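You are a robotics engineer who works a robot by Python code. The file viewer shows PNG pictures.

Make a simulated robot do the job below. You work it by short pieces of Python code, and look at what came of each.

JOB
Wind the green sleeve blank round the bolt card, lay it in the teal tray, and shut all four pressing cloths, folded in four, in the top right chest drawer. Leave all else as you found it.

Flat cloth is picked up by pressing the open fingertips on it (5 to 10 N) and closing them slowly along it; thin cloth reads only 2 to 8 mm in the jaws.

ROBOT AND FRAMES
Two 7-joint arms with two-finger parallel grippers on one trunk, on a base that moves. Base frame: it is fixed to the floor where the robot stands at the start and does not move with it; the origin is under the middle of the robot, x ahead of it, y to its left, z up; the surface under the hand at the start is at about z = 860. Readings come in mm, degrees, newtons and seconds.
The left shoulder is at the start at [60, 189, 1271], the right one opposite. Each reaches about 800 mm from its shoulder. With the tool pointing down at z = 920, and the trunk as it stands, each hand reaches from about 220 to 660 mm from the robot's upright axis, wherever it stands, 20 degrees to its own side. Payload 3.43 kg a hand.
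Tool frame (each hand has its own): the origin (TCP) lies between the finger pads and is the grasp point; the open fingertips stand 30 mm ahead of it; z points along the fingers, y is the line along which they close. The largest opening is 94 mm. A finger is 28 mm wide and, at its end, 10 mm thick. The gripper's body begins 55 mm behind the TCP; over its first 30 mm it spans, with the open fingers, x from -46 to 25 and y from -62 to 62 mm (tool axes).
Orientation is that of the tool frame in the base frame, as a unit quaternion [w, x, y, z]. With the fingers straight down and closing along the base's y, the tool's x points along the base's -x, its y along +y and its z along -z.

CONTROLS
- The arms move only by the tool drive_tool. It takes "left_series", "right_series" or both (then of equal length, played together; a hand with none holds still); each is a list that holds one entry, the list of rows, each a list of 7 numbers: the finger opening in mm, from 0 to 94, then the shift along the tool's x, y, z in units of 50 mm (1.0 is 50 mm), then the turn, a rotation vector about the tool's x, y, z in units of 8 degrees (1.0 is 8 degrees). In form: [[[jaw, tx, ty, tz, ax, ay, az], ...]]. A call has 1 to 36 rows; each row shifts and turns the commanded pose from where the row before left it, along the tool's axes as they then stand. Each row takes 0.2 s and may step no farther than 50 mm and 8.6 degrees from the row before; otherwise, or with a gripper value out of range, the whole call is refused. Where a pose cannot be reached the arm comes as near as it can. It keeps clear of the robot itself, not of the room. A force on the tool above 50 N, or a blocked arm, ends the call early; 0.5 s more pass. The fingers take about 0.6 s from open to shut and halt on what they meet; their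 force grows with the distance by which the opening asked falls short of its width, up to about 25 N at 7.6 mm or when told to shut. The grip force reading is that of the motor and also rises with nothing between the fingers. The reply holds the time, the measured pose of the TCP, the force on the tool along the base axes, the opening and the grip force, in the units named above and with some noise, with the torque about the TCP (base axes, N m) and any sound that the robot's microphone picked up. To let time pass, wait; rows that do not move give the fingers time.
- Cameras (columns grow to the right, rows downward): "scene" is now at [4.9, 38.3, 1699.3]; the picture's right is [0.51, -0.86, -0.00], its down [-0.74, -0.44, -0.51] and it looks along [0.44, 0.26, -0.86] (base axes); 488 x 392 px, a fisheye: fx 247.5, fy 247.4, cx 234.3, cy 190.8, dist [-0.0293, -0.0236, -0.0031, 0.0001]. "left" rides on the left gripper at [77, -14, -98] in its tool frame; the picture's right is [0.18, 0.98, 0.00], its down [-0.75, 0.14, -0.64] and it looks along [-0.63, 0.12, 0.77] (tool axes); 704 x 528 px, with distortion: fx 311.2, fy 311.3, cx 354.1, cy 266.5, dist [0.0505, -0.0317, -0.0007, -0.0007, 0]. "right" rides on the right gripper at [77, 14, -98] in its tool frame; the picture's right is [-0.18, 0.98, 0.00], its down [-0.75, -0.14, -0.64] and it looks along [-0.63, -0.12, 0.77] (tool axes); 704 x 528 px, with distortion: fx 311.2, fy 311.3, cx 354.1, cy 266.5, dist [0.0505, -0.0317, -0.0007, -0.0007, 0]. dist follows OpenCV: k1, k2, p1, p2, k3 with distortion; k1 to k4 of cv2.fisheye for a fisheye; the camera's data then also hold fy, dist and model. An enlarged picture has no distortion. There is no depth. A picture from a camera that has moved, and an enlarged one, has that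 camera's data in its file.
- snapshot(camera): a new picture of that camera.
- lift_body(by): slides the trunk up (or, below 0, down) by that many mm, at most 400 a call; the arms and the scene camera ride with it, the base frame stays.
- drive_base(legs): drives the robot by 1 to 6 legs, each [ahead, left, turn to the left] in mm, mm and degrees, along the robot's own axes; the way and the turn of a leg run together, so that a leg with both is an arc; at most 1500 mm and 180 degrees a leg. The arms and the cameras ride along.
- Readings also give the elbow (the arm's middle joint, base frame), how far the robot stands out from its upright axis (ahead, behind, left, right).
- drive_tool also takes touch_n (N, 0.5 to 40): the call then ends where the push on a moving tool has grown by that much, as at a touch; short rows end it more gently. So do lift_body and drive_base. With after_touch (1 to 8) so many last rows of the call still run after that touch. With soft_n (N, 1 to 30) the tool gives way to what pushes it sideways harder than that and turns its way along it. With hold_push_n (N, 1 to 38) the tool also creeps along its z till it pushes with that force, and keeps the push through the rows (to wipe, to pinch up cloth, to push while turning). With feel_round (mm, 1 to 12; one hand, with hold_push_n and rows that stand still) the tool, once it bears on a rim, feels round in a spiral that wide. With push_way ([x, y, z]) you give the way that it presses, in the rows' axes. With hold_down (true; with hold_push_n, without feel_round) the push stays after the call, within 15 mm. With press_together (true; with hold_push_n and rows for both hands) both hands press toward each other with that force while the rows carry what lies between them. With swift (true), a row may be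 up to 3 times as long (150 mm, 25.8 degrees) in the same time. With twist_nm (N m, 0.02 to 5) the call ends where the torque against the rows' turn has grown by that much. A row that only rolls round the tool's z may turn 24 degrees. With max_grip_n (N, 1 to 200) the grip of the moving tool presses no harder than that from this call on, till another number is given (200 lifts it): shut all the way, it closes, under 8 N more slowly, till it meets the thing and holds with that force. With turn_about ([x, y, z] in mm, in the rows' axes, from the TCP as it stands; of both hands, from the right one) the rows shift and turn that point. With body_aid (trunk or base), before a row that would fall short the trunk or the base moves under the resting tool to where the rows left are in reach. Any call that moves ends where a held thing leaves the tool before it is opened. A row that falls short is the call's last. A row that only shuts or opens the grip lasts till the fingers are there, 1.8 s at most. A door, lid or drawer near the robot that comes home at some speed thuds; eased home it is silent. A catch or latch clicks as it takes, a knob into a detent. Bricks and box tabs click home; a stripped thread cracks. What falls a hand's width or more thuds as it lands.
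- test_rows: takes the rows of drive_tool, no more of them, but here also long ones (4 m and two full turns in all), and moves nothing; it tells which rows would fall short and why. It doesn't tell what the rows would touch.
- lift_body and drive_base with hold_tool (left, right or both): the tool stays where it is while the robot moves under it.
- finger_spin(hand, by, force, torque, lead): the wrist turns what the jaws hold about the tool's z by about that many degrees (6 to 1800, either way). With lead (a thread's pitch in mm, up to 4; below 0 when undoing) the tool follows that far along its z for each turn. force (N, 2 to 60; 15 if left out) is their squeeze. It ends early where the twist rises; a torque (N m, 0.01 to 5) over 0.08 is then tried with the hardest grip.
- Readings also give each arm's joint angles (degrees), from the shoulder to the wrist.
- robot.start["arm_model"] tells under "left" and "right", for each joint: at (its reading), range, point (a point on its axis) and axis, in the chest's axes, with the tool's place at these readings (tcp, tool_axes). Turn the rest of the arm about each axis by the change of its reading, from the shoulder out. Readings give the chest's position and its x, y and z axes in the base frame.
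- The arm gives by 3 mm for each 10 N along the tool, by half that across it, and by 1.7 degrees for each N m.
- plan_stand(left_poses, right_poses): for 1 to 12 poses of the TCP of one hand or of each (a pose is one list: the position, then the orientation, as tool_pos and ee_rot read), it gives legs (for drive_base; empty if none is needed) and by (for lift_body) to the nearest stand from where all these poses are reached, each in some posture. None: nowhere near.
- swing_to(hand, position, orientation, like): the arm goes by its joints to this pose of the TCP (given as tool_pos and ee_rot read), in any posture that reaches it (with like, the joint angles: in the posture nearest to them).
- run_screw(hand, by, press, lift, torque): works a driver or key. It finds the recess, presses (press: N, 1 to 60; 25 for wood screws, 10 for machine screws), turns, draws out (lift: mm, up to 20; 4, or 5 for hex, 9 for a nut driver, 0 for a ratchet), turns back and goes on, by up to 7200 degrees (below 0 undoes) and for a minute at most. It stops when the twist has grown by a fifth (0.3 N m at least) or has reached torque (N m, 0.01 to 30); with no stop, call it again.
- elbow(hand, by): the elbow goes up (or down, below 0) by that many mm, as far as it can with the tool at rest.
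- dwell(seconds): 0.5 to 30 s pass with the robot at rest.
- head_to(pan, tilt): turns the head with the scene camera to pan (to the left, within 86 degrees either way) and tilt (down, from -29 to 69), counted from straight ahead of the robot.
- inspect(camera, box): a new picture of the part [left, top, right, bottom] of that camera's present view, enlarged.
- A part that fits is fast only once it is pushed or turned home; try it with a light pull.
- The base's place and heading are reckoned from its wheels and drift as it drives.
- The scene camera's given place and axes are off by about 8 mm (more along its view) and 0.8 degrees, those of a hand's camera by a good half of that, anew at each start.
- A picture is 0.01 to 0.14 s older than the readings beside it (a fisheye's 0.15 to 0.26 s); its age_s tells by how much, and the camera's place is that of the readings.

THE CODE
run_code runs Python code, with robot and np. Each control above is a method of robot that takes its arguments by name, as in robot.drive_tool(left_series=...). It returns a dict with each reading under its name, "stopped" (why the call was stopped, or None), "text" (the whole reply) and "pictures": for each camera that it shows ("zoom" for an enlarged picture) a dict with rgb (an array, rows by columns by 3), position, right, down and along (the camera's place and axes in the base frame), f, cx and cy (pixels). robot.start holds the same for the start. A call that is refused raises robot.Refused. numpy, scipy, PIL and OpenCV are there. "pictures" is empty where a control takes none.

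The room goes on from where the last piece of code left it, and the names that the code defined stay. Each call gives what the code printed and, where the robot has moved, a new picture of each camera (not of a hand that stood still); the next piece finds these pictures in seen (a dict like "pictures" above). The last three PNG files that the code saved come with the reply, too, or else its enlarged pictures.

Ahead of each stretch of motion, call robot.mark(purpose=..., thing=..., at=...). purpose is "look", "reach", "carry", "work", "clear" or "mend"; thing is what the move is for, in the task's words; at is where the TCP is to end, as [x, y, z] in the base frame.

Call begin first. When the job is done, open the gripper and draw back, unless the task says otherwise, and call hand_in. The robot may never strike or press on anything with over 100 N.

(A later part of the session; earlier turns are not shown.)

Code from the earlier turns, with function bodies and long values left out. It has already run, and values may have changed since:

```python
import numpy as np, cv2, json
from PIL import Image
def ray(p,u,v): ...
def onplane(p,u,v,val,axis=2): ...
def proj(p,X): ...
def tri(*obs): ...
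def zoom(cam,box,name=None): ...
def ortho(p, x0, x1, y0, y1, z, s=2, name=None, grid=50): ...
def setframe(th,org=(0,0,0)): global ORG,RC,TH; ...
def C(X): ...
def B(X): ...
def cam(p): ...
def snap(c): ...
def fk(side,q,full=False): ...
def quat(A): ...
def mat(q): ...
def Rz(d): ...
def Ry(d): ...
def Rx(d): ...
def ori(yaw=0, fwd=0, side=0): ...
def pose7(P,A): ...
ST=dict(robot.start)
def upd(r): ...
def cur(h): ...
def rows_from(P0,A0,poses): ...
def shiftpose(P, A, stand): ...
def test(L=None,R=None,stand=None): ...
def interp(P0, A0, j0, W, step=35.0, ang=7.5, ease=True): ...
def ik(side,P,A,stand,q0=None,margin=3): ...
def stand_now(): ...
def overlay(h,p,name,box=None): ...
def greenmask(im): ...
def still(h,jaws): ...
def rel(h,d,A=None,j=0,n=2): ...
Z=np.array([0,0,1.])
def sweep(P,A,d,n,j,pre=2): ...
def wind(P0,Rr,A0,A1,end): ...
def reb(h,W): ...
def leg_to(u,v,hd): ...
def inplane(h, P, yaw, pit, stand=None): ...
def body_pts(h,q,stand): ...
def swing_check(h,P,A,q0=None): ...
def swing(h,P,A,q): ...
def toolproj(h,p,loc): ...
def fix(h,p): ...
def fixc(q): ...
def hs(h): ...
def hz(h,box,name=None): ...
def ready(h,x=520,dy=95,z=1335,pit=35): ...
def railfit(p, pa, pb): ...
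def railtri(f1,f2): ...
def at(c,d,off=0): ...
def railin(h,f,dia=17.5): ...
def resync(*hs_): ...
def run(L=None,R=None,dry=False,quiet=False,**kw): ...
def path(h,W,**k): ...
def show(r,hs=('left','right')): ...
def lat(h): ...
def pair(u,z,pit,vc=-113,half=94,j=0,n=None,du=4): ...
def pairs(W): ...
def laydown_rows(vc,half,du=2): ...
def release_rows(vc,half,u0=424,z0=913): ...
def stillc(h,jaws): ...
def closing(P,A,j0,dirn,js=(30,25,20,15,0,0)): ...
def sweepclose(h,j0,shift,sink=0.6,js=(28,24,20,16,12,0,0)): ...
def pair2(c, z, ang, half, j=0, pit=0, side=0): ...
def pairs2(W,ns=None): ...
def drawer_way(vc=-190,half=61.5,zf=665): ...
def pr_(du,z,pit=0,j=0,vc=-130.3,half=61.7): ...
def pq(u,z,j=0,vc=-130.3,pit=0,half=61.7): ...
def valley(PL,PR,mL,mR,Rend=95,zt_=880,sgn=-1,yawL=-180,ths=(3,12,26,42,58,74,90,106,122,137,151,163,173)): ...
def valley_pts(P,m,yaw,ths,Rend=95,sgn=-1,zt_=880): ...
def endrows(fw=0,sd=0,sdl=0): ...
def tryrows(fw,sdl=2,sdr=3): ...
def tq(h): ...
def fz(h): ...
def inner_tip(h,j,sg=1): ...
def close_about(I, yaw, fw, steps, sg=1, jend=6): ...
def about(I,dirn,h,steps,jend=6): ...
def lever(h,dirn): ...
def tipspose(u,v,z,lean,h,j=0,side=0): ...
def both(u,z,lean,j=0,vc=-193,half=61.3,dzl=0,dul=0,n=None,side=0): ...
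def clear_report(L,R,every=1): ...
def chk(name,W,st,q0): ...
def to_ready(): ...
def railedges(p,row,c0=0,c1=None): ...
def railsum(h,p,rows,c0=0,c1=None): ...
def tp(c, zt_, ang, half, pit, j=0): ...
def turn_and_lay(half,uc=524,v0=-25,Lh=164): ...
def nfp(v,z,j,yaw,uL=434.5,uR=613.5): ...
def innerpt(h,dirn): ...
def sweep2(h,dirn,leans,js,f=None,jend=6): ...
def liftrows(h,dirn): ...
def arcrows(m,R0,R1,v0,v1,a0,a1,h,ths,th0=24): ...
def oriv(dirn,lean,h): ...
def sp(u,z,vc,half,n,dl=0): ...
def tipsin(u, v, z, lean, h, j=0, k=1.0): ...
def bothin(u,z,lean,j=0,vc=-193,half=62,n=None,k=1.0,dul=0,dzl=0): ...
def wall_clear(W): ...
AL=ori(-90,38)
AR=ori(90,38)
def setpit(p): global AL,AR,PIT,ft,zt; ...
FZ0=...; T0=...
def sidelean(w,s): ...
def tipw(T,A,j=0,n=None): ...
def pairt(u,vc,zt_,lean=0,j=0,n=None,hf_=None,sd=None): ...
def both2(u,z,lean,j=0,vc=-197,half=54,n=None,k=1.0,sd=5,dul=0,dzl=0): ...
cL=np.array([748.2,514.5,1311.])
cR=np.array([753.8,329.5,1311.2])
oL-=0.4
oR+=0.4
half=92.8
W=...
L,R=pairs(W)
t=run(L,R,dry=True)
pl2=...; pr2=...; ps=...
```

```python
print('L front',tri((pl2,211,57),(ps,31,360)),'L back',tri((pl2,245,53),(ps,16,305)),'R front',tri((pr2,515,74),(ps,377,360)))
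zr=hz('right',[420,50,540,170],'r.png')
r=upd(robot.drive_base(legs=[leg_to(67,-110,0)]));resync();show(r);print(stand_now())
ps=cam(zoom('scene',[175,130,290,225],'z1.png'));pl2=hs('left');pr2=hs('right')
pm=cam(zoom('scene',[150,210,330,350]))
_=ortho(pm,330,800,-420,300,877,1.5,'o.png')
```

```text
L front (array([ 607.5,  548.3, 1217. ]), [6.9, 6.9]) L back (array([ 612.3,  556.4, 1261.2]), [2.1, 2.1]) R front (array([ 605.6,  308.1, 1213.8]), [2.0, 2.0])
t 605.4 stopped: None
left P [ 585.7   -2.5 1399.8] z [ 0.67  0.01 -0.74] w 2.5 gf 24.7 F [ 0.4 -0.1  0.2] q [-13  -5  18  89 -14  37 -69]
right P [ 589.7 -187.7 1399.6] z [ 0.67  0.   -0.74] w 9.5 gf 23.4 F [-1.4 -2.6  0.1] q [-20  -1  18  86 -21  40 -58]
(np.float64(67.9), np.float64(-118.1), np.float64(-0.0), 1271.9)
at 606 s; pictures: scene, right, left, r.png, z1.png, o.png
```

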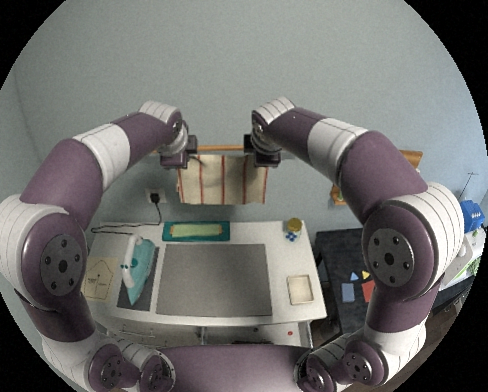

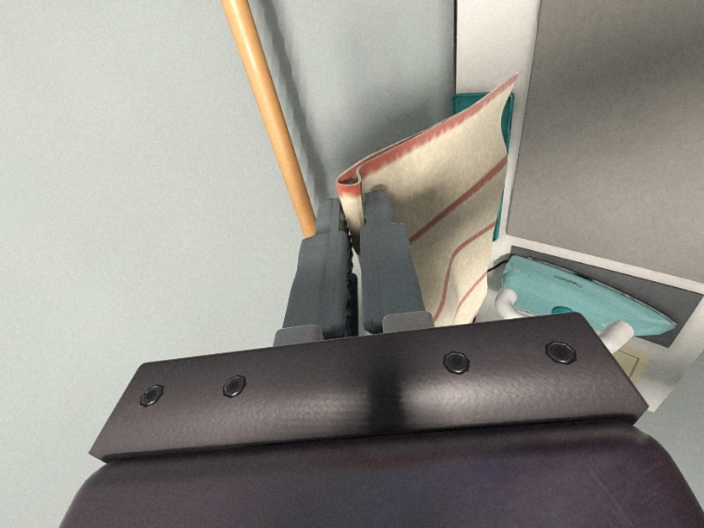

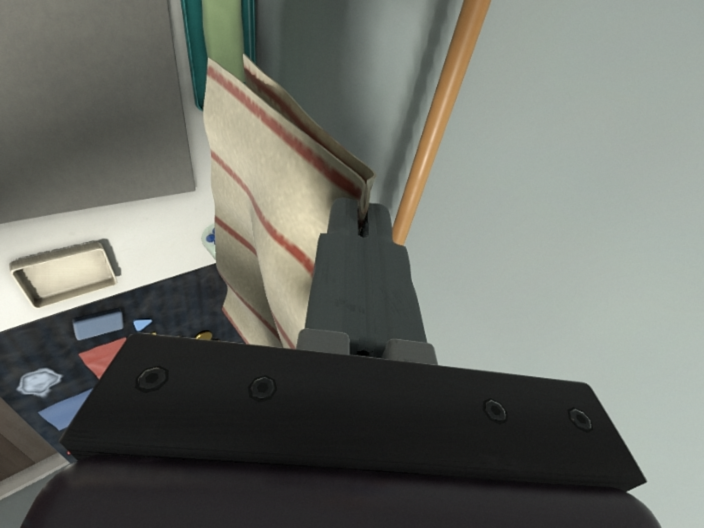

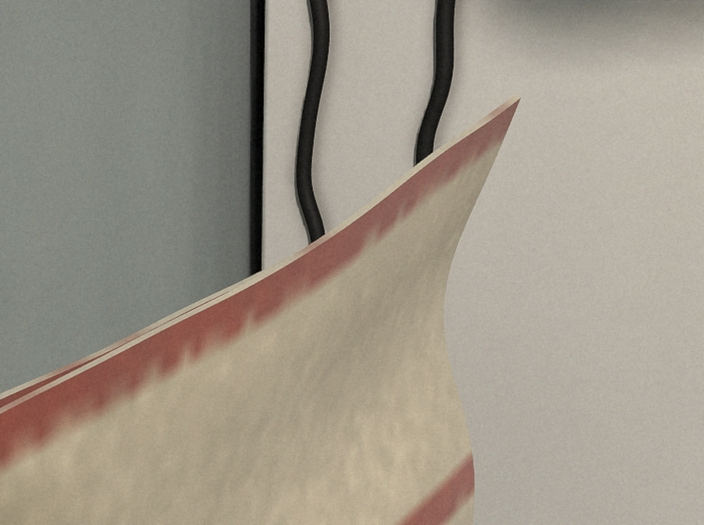

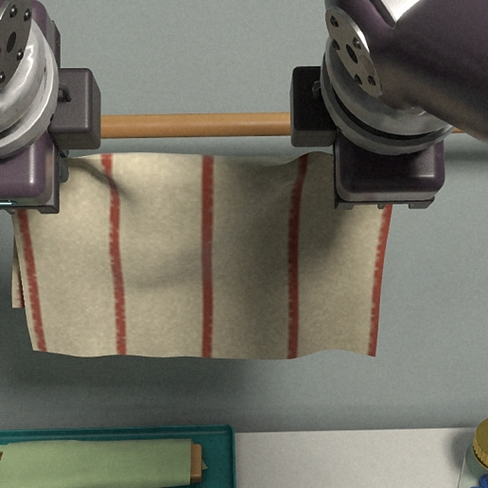

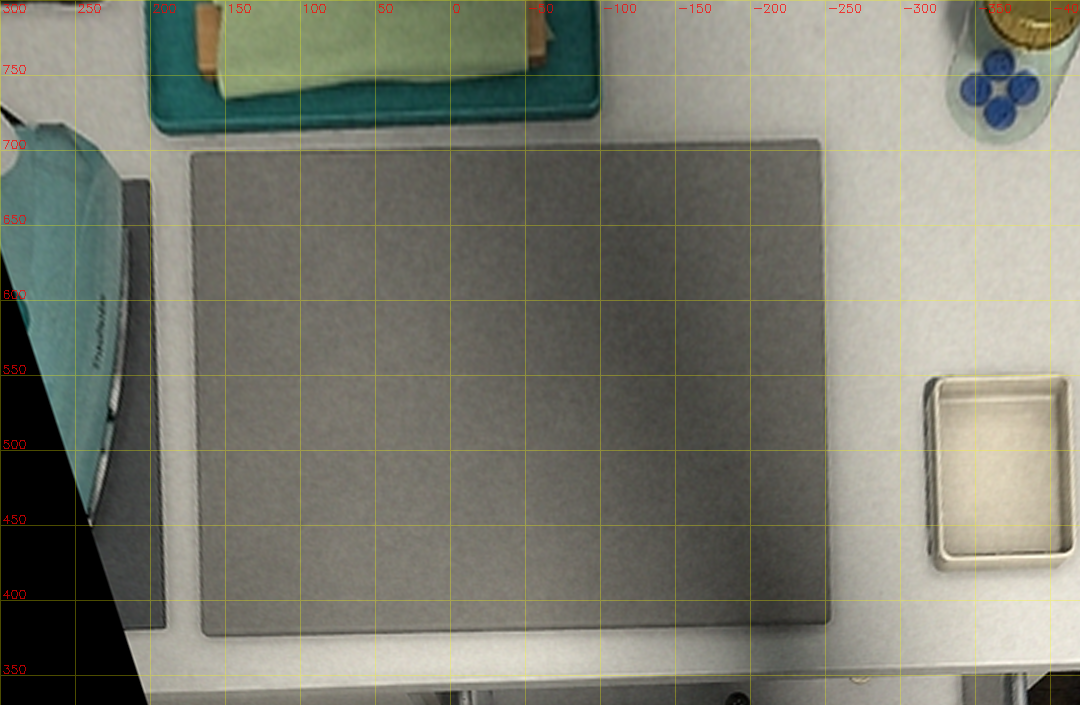

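```python
robot.mark(purpose='carry',thing='cream pressing cloth (lay it doubled on the mat)',at=list(B([522,-207,914])))
L,R=turn_and_lay(half-0.3,uc=522,v0=-26,Lh=163);t=run(L,R,dry=True)
if 'every row' in t: r=run(L,R)
```

```text
29 rows: every row is in reach
t 612.0 stopped: None
left P [ 428.5 -207.9  914.1] z [-0. -0. -1.] w 2.5 gf 24.6 F [0.1 0.1 0.4] q [-43  46  39  73   0  22  39]
right P [ 615.5 -207.3  914.9] z [ 0.    0.01 -1.  ] w 3.0 gf 6.5 F [-0.1  1.   1.3] q [ -12   64   23   55    0   37 -165]
at 612 s; pictures: scene, right, left
```

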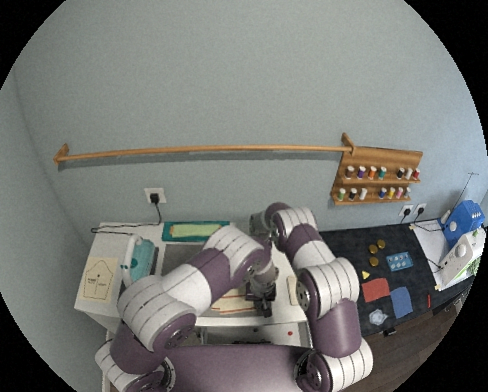

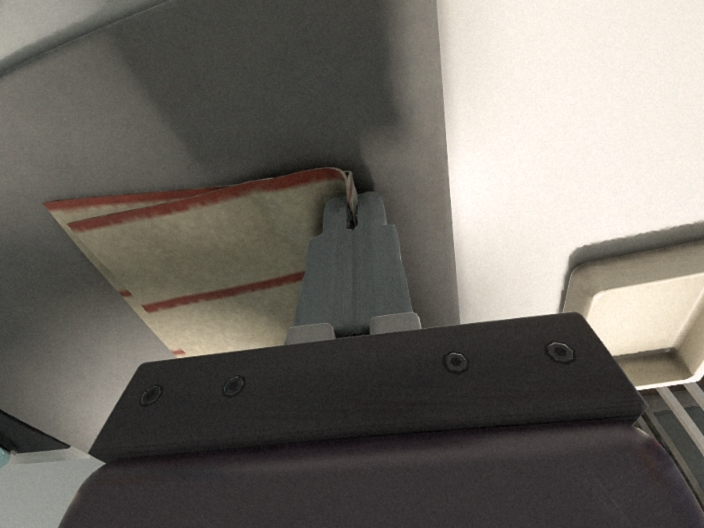

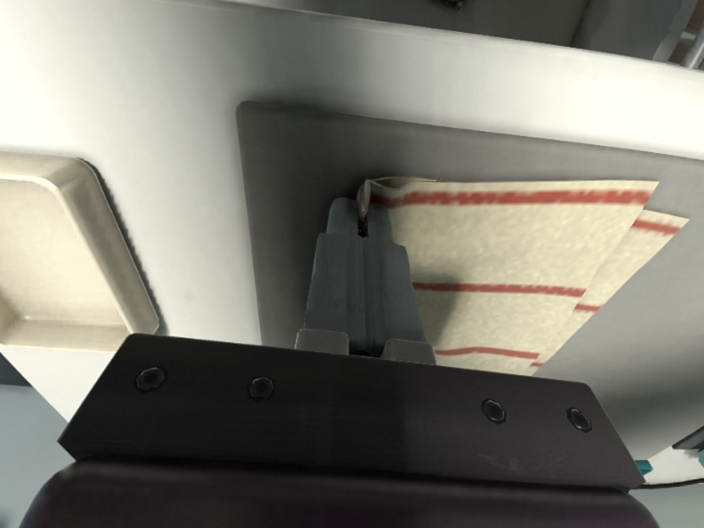

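```python
robot.mark(purpose='clear',thing='cream pressing cloth',at=list(B([598,-132,965])))
kw=dict(uL=429,uR=615)
W=[nfp(-210,913,16,174,**kw),nfp(-220,912,20,172,**kw),nfp(-231,912.5,24,170,**kw),nfp(-235,935,28,168,**kw),pair2((530,-215),965,155,84,32),pair2((565,-160),975,120,70,36),pair2((596,-134),965,90,62,36)]
L,R=pairs2(W,[2,1,1,1,2,5,5])
t=run(L,R,dry=True)
if 'every row' in t:
    r=run(L,R)
    pl0=hs('left');pr0=hs('right');zs=cam(zoom('scene',[200,240,280,320],'z1.png'))
    a=ortho(pl0,380,700,-260,0,880,2);b=ortho(pr0,380,700,-260,0,880,2);c=ortho(zs,380,700,-260,0,880,2);Image.fromarray(np.hstack([a,b,c])).save('o.png')
    zl=hz('left',[330,100,490,260],'l.png')
```

```text
17 rows: every row is in reach
t 615.9 stopped: None
left P [595.3 -71.3 964.6] z [ 0.  0. -1.] w 34.5 gf 0.0 F [0.  0.1 0.1] q [-17  53  28  60   0  39 -73]
right P [ 597.2 -194.6  965.4] z [-0. -0. -1.] w 35.0 gf 0.0 F [-0.2  0.6 -0.6] q [-14  53  26  64   0  37 -76]
at 616 s; pictures: scene, right, left, z1.png, o.png, l.png
```

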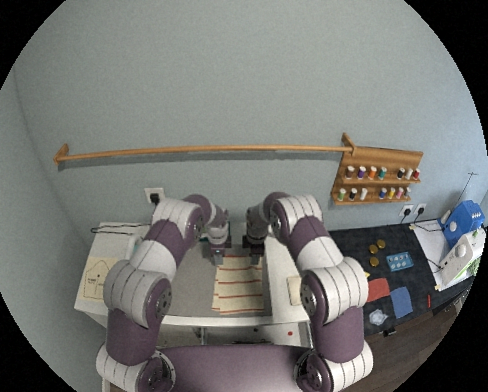

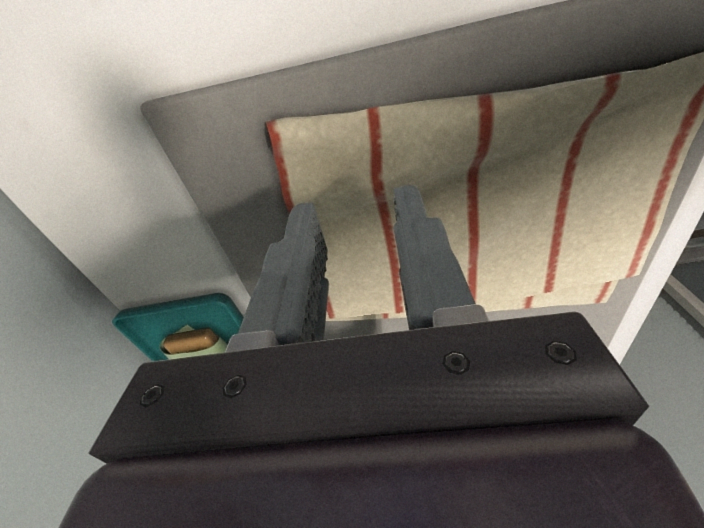

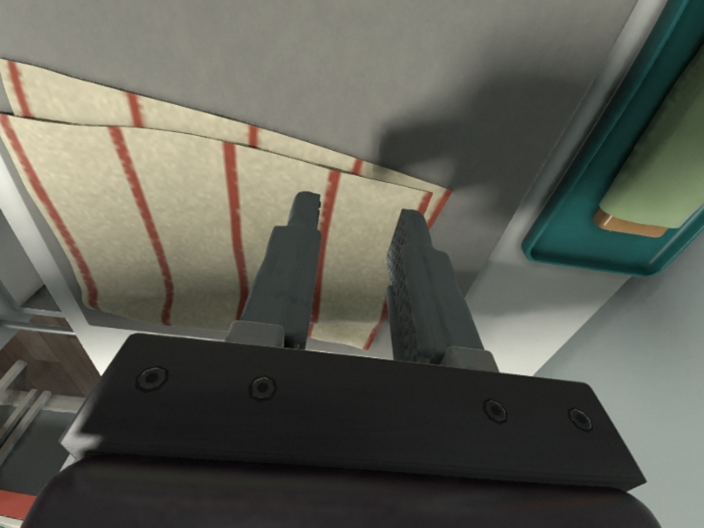

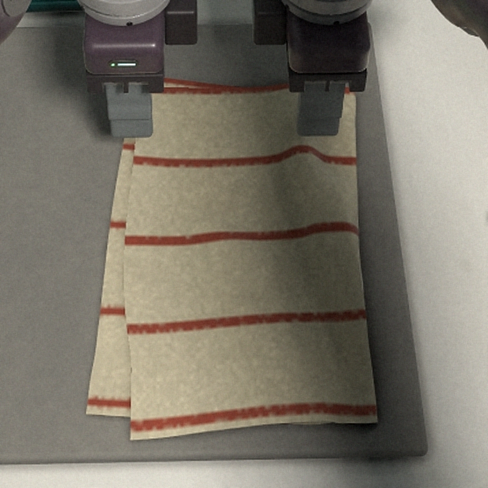

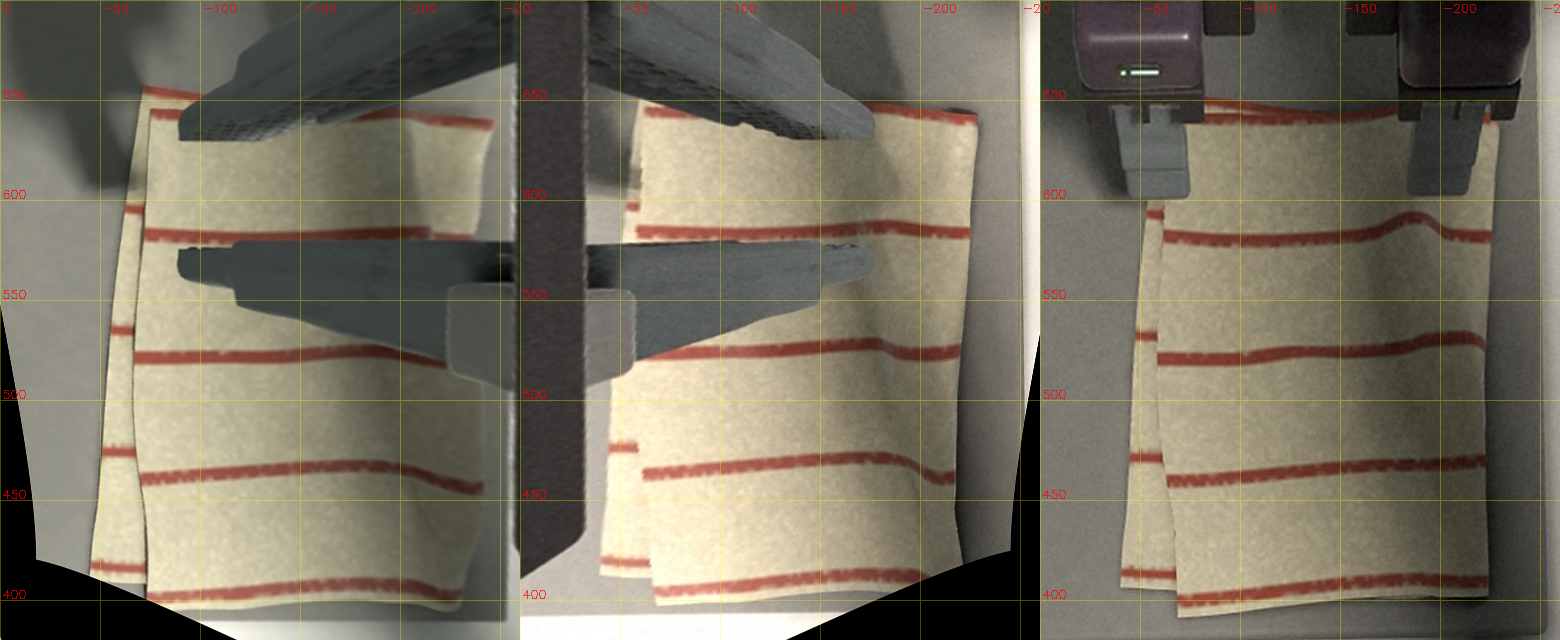

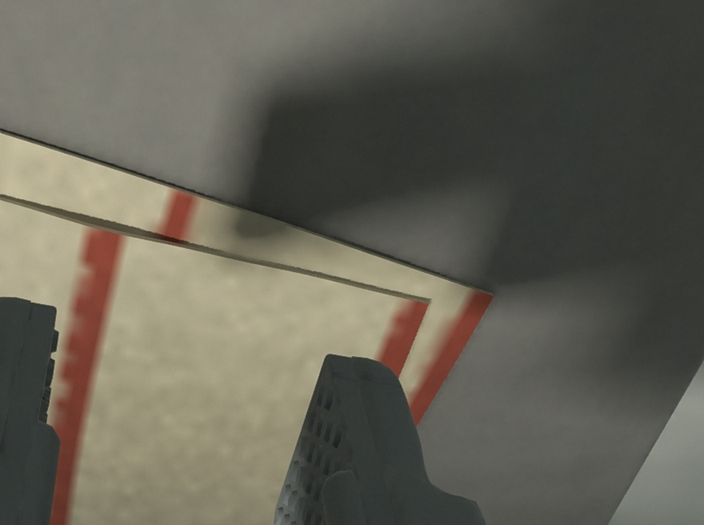

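```python
robot.mark(purpose='work',thing='cream pressing cloth (square the top layer)',at=list(B([451,-82,909])))
A0=ori(-90)
L=path('left',[([500,-88,958],A0,32,3),([445,-99,935],A0,30,2),([440,-100,913],A0,30,2)])
t=run(L,None,dry=True)
if 'every row' in t:
    r=run(L,None);FZ0['left']=fz('left');T0['left']=tq('left')
    r=run([([440,-100,912],A0,30)]*3,None,hold_push_n=1.5)
    print(fz('left')-FZ0['left']);pl0=hs('left');ortho(pl0,380,680,-200,-20,880,2.5,'o.png',grid=25)
```

```text
7 rows: every row is in reach
t 617.8 stopped: None
left P [439.1 -99.4 913.1] z [ 0. -0. -1.] w 31.5 gf 0.1 F [ 0.2 -0.1  0.3] q [-29  39  46  83   0  12 -61]
t 618.8 stopped: None
left P [438.5 -99.8 910.3] z [ 0. -0. -1.] w 31.5 gf 0.1 F [ 0.1 -0.2  0. ] q [-29  39  46  83   0  12 -61]
[-0.11860593 -0.07702359 -0.3       ]
at 619 s; pictures: scene, left, o.png
```

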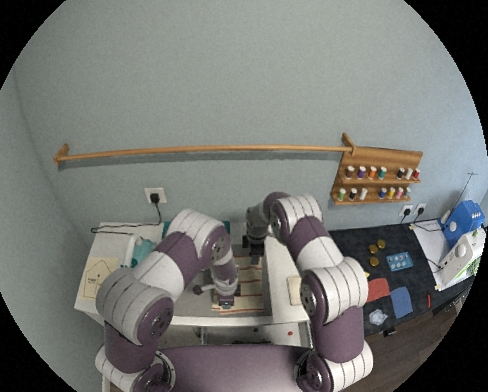

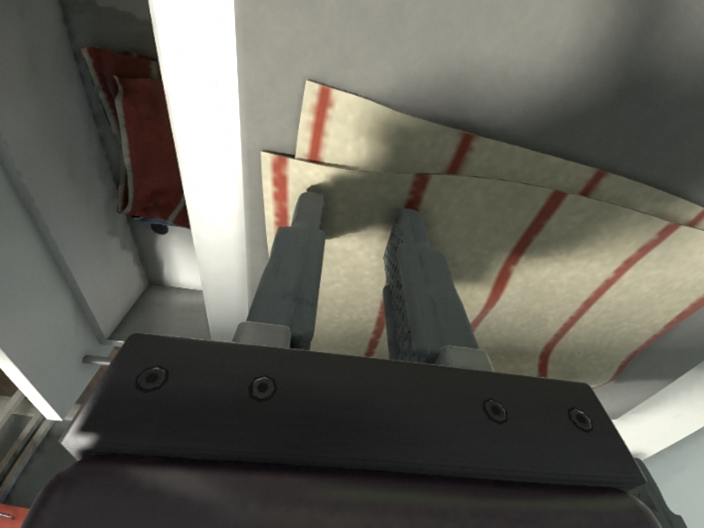

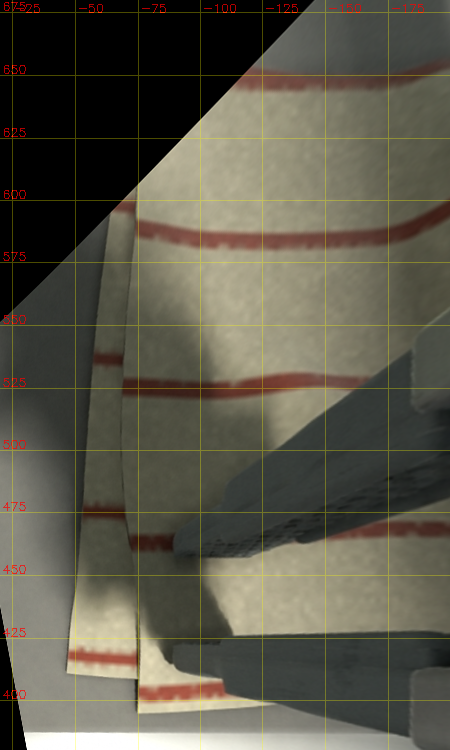

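```python
resync('left');P,A=cur('left')
r=run([(P-Z*d,A0,30) for d in(1.2,2.4,3.4,4.2,5)],None,touch_n=1.3);print(fz('left')-FZ0['left'])
resync('left');P,A=cur('left');f=(fz('left')-FZ0['left'])[2];P=P-Z*0.3*min(max(f,1.2),1.8)
P0s=P.copy()
r=run([(P+np.array([11.5,18,0])*s,ori(-90-5*s),30) for s in(0.25,0.5)],None);print(fz('left')-FZ0['left'])
pl0=hs('left');ortho(pl0,380,680,-200,-20,880,2.5,'o.png',grid=25)
```

```text
t 620.5 stopped: stopped in row 5 (left hand): the force on the tool changed by as much as was asked; the commanded pose now lies on the row's line, as far along as the tool got
left P [438.7 -99.7 907. ] z [ 0.  0. -1.] w 28.5 gf 0.1 F [0.  0.1 1.1] q [-29  40  46  82   0  12 -61]
[-0.15404718  0.23721186  0.8       ]
t 621.4 stopped: None
left P [444.7 -90.  907. ] z [-0.  0. -1.] w 28.5 gf 0.1 F [-0.2 -0.5  0.7] q [-27  40  46  82   0  12 -66]
[-0.37660896 -0.32888553  0.4       ]
at 621 s; pictures: scene, left, o.png
```

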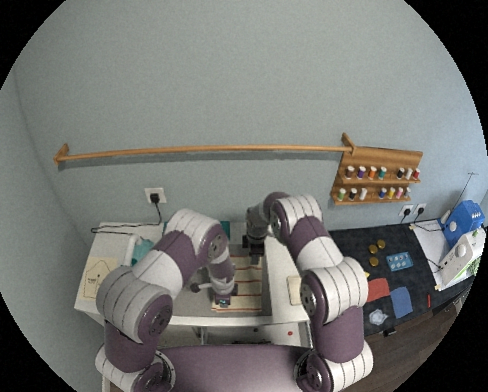

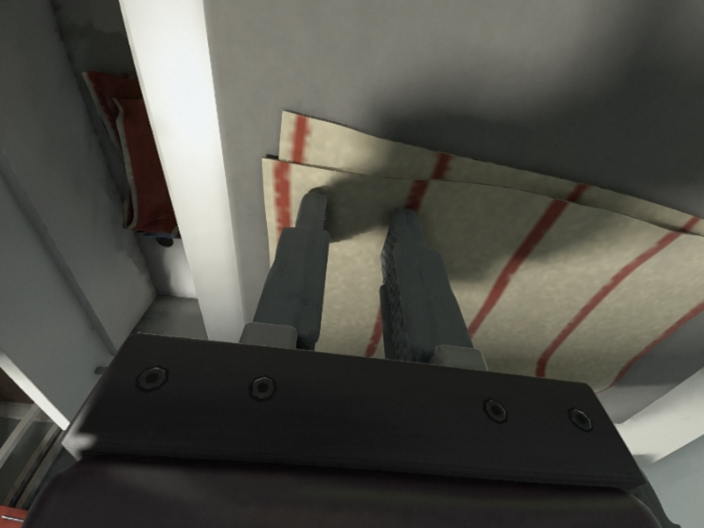

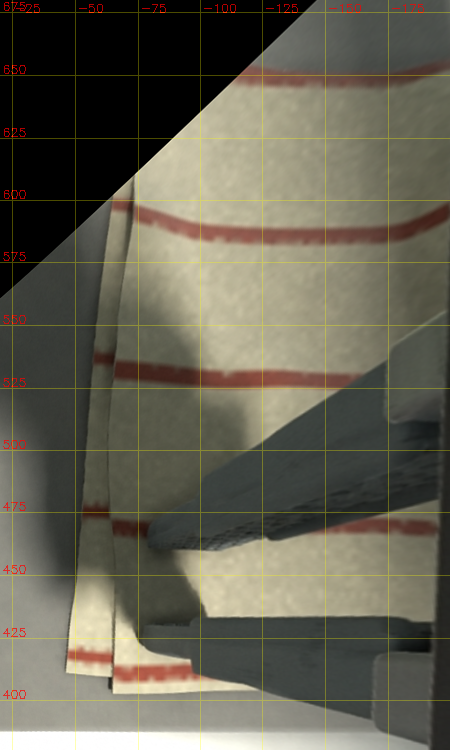

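```python
E=P0s+np.array([13,23,0])
L=[(P0s+np.array([9.3,16,0]),ori(-93.8),30),(E,ori(-95),30),(E,ori(-95),30),(E+Z*10,ori(-95),30)]
L+=interp(*L[-1],[([490,-76,945],ori(-93),34,2),([596,-76,962],ori(-92),36,3)])
t=run(L,None,dry=True)
if 'every row' in t:
    r=run(L,None)
    pl0=hs('left');pr0=hs('right');zs=cam(zoom('scene',[200,240,280,320],'z1.png'))
    a=ortho(pl0,380,700,-260,0,880,2);b=ortho(pr0,380,700,-260,0,880,2);c=ortho(zs,380,700,-260,0,880,2);Image.fromarray(np.hstack([a,b,c])).save('o.png')
    zl=hz('left',[330,100,490,260],'l.png');zr=hz('right',[240,100,400,230],'r.png')
```

```text
9 rows: every row is in reach
t 624.1 stopped: None
left P [596.9 -75.8 961.3] z [-0. -0. -1.] w 36.8 gf 0.1 F [0.  0.1 0. ] q [-17  54  27  60   0  39 -75]
at 624 s; pictures: scene, left, o.png, l.png, r.png
```

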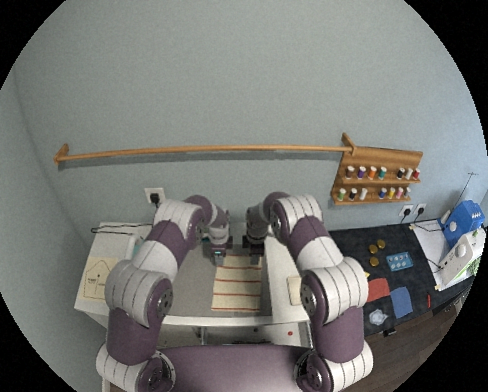

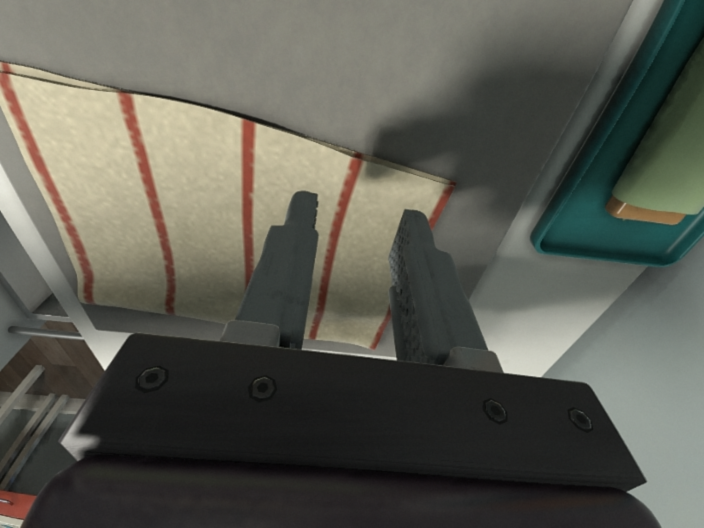

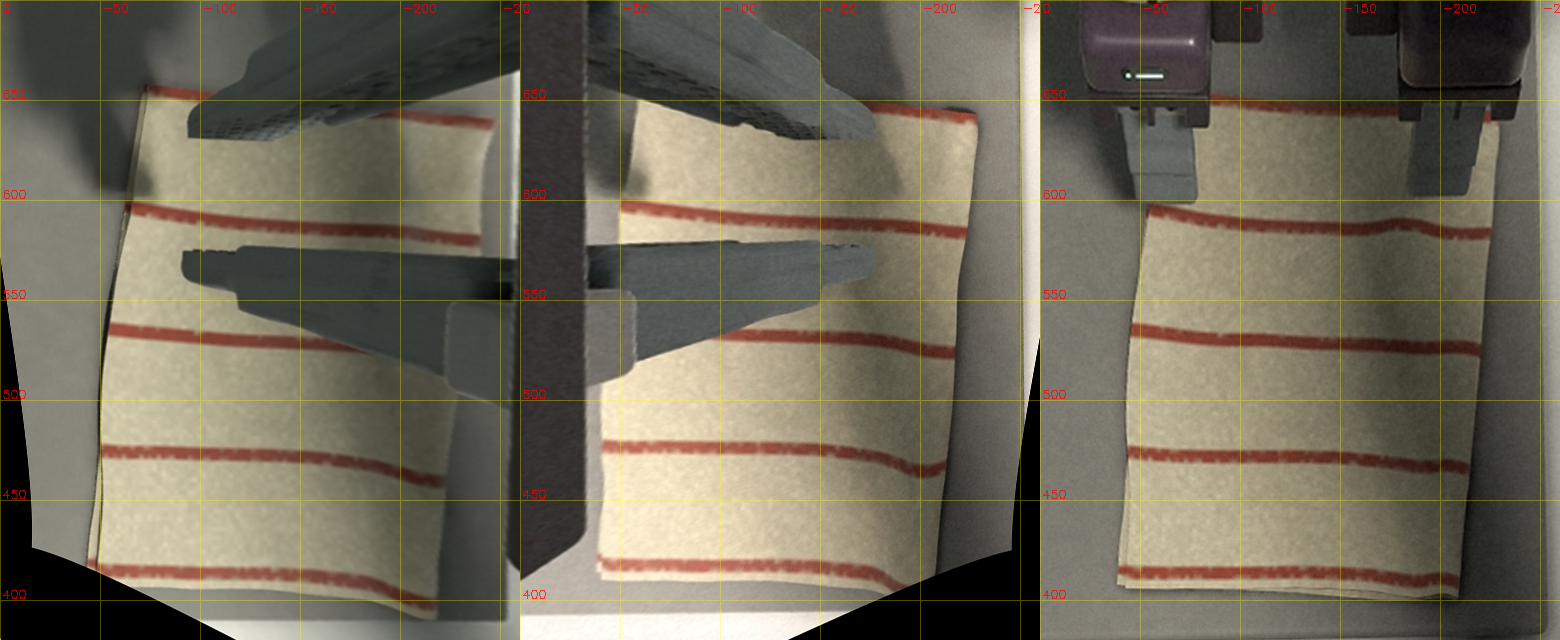

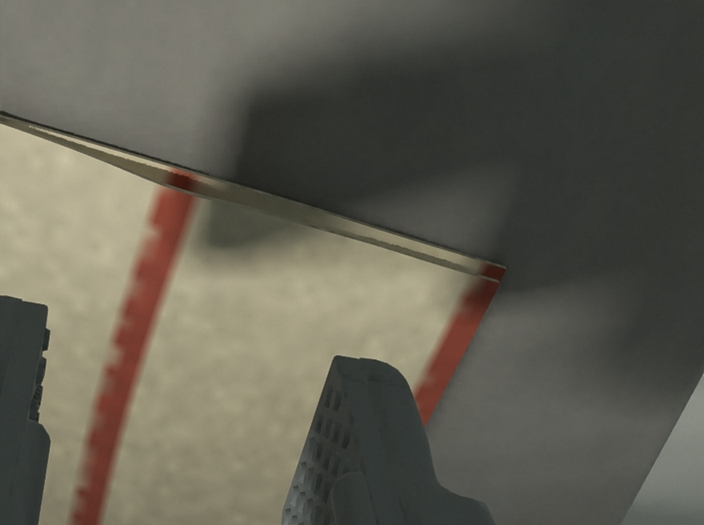

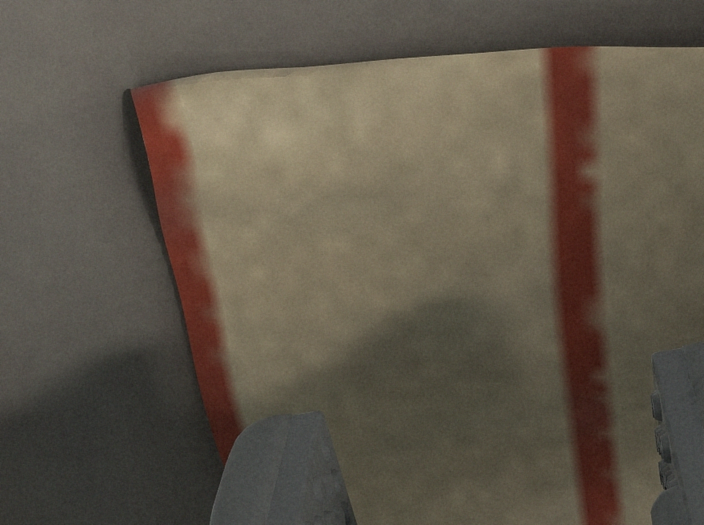

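```python
eL=[onplane(zl,*x,880.5) for x in((507,267),(470,342),(428,424))];eR=[onplane(zr,*x,882) for x in((132,90),(165,250),(200,400),(220,460))]
print(np.round(eL,1),np.round(eR,1))
uL=np.interp(91,[-e[1] for e in eL],[e[0] for e in eL]);uR=np.interp(-212,[e[1] for e in eR],[e[0] for e in eR]);print(uL,uR)
dn=np.array([np.cos(np.radians(-5.5)),np.sin(np.radians(-5.5)),0]);jL=jR=34
IL=np.array([uL+3.5,-91,879.])-dn*jL;IR=np.array([uR+3.5,-212,879.])-dn*jR
robot.mark(purpose='reach',thing='cream pressing cloth (far edge, both layers)',at=list(B([636,-150,908])))
wl=about(IL,dn,'left',[(jL,3.1,22),(jL,3.1,4)]);wr=about(IR,dn,'right',[(jR,2.6,22),(jR,2.6,4.5)])
L=path('left',[wl[0]+(2,),wl[1]+(2,)]);R=path('right',[wr[0]+(2,),wr[1]+(2,)])
t=run(L+about(IL,dn,'left',[(jL,3.1,-4)]),R+about(IR,dn,'right',[(jR,2.6,-3)]),dry=True)
if 'every row' in t:
    r=run(L,R)
    T0={h:tq(h) for h in('left','right')};FZ0={h:fz(h) for h in('left','right')}
    print(IL,IR,innerpt('left',dn).round(1),innerpt('right',dn).round(1))
    zl=hz('left',[260,120,480,280],'l.png');zr=hz('right',[240,120,460,280],'r.png')
```

```text
[[ 658.3  -71.1  880.5]
 [ 656.7  -87.   880.5]
 [ 654.4 -106.4  880.5]] [[ 642.2 -228.7  882. ]
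 [ 645.4 -206.8  882. ]
 [ 648.2 -182.7  882. ]
 [ 648.5 -171.7  882. ]]
656.1833620192021 644.6105196225706
5 rows: every row is in reach
t 625.4 stopped: None
left P [645.9 -90.1 911.2] z [-0.06  0.   -1.  ] w 33.8 gf 0.1 F [0.1 0.1 0. ] q [-17  83   4  41   1  55 -79]
right P [ 633.5 -209.5  912.9] z [-0.05 -0.   -1.  ] w 35.0 gf 0.1 F [-0.1  0.9 -0.2] q [-11  72  14  50   1  46 -74]
[625.83989127 -87.74124441 879.        ] [ 614.26704888 -208.74124441  879.        ] [627.4 -88.3 882.2] [ 614.7 -207.9  883.8]
at 625 s; pictures: scene, right, left, l.png, r.png
```

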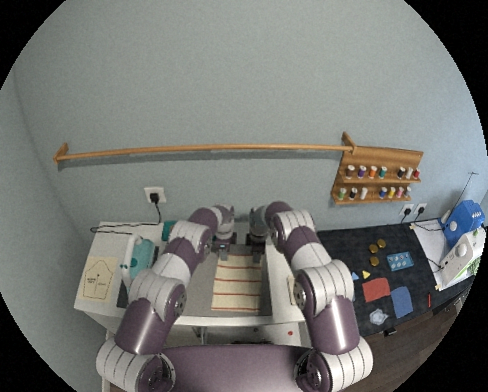

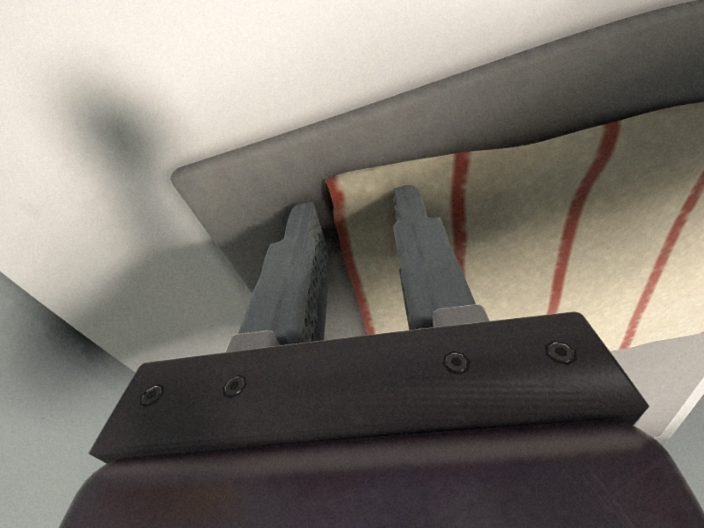

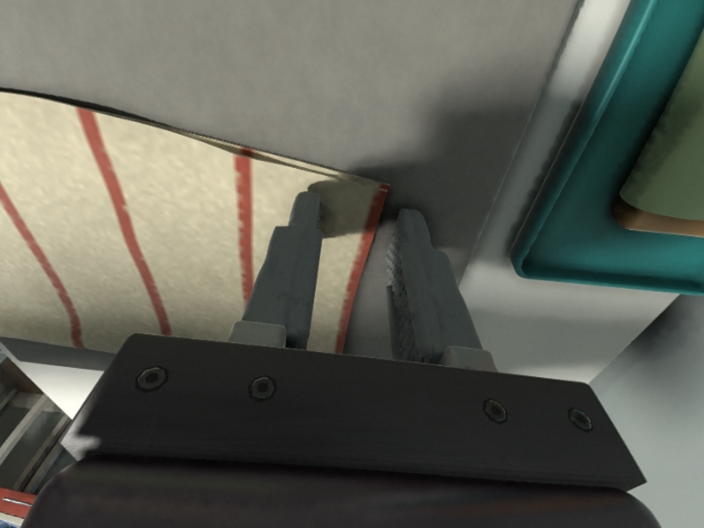

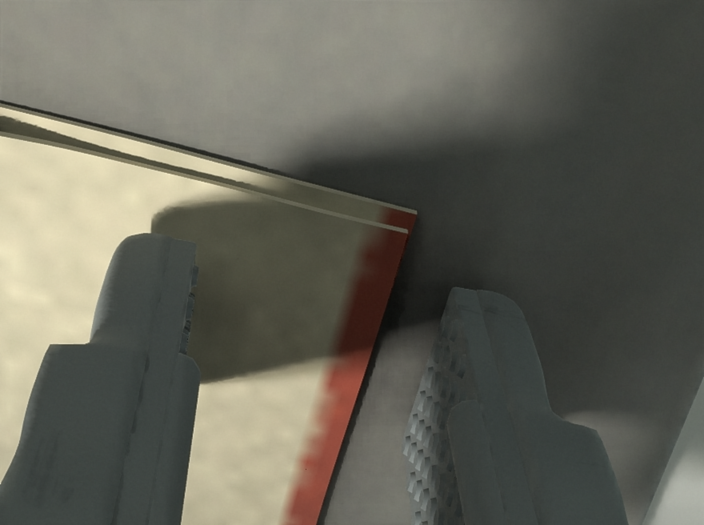

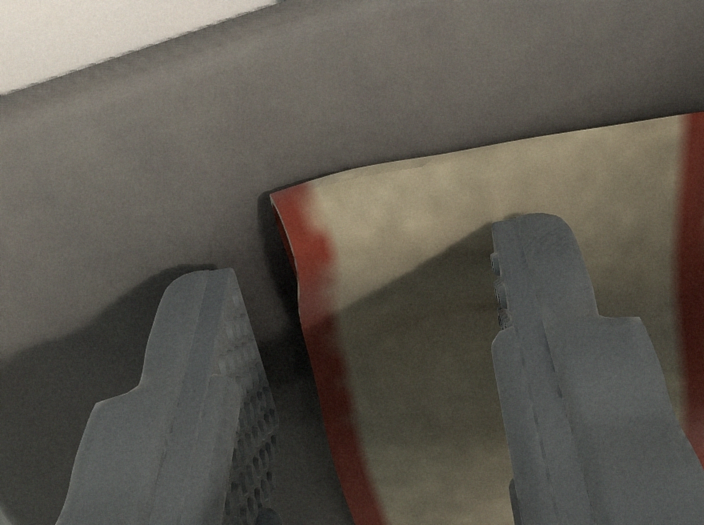

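```python
resync()
IL=innerpt('left',dn)-dn*4.5;IL[2]=879;IR=innerpt('right',dn)-dn*2+np.array([0,-1.5,0]);IR[2]=879
wl=about(IL,dn,'left',[(jL,3.2,2)]);wr=about(IR,dn,'right',[(35,2.5,2.5)])
r=run(wl*3,wr*3,hold_push_n=7)
for h in('left','right'): print(h,lever(h,dn),innerpt(h,dn).round(1))
zl=hz('left',[260,120,480,280],'l.png');zr=hz('right',[240,120,460,280],'r.png')
```

```text
t 626.5 stopped: None
left P [640.7 -89.  906.3] z [-0.05  0.   -1.  ] w 33.5 gf 0.0 F [1.1 1.4 6.7] q [-17  83   5  42   1  53 -79]
right P [ 630.9 -211.   907.1] z [-0.04  0.01 -1.  ] w 35.0 gf 0.0 F [-0.6  0.   9.2] q [-11  72  15  50   1  44 -75]
left (np.float64(3.6), array([1. , 1.3, 6.7])) [622.5 -87.2 877.2]
right (np.float64(3.2), array([-0.5, -0.9,  9.4])) [ 612.3 -209.1  877.8]
at 626 s; pictures: scene, right, left, l.png, r.png
```

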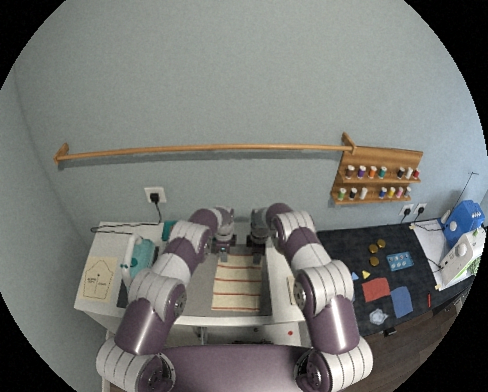

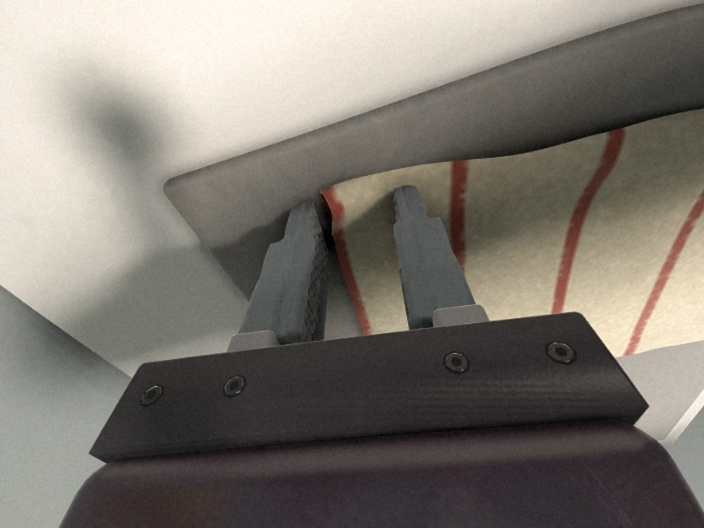

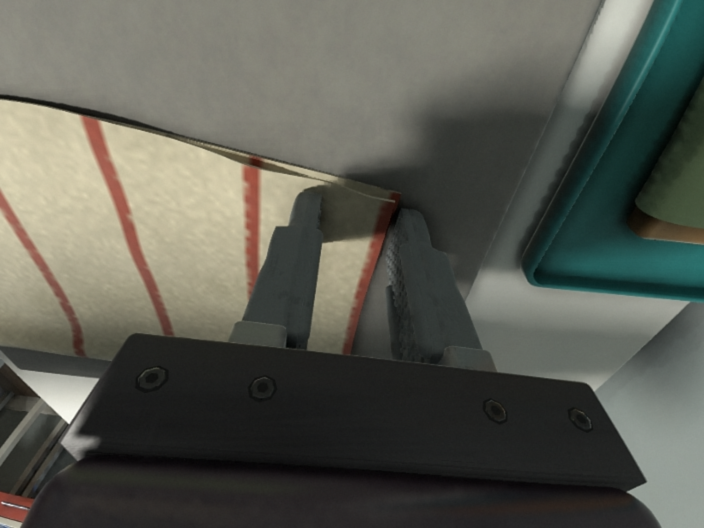

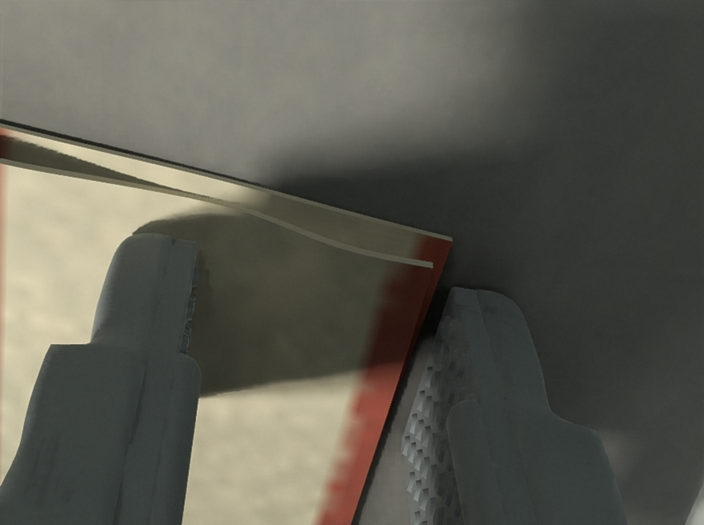

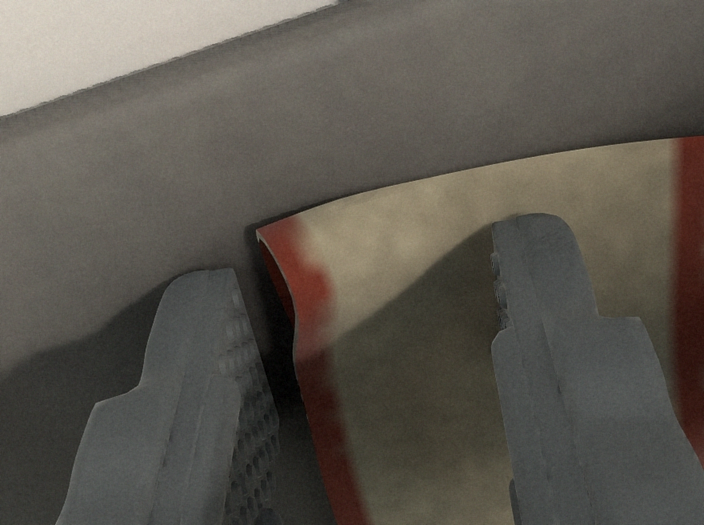

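```python
robot.mark(purpose='work',thing='cream pressing cloth (pinch both layers)',at=list(B([620,-149,908])))
L=sweep2('left',dn,(3.3,3.6,4.0,4.4,4.6,4.6,4.6),(29,24,19,13,7,0,0),f=7)
R=sweep2('right',dn,(2.6,2.9,3.3,3.8,4.2,4.4,4.4),(30,25,19,13,7,0,0),f=7.5)
r=run(L,R);resync()
if max(ST['left_width'],ST['right_width'])<9:
    robot.mark(purpose='carry',thing='cream pressing cloth',at=list(B([608,-149,950])))
    r=run(liftrows('left',dn),liftrows('right',dn))
zl=hz('left',[200,100,500,320],'l.png');zr=hz('right',[220,100,520,320],'r.png')
```

```text
t 627.9 stopped: None
left P [629.  -88.4 907.1] z [-0.08  0.01 -1.  ] w 8.0 gf 5.5 F [ 2.3 -1.1  4. ] q [-17  80   7  46   1  52 -79]
right P [ 620.3 -209.3  908.2] z [-0.07  0.01 -1.  ] w 6.5 gf 3.6 F [2.8 1.6 5.8] q [-11  71  16  52   2  44 -75]
t 629.9 stopped: None
left P [615.4 -86.8 946.9] z [-0. -0. -1.] w 4.8 gf 25.0 F [ 0.2 -0.2 -0.2] q [-18  65  14  60   0  42 -78]
right P [ 606.9 -208.3  947.8] z [-0.01 -0.   -1.  ] w 2.5 gf 25.3 F [ 0.1  1.4 -0.8] q [-12  58  21  64   0  38 -72]
at 630 s; pictures: scene, right, left, l.png, r.png
```

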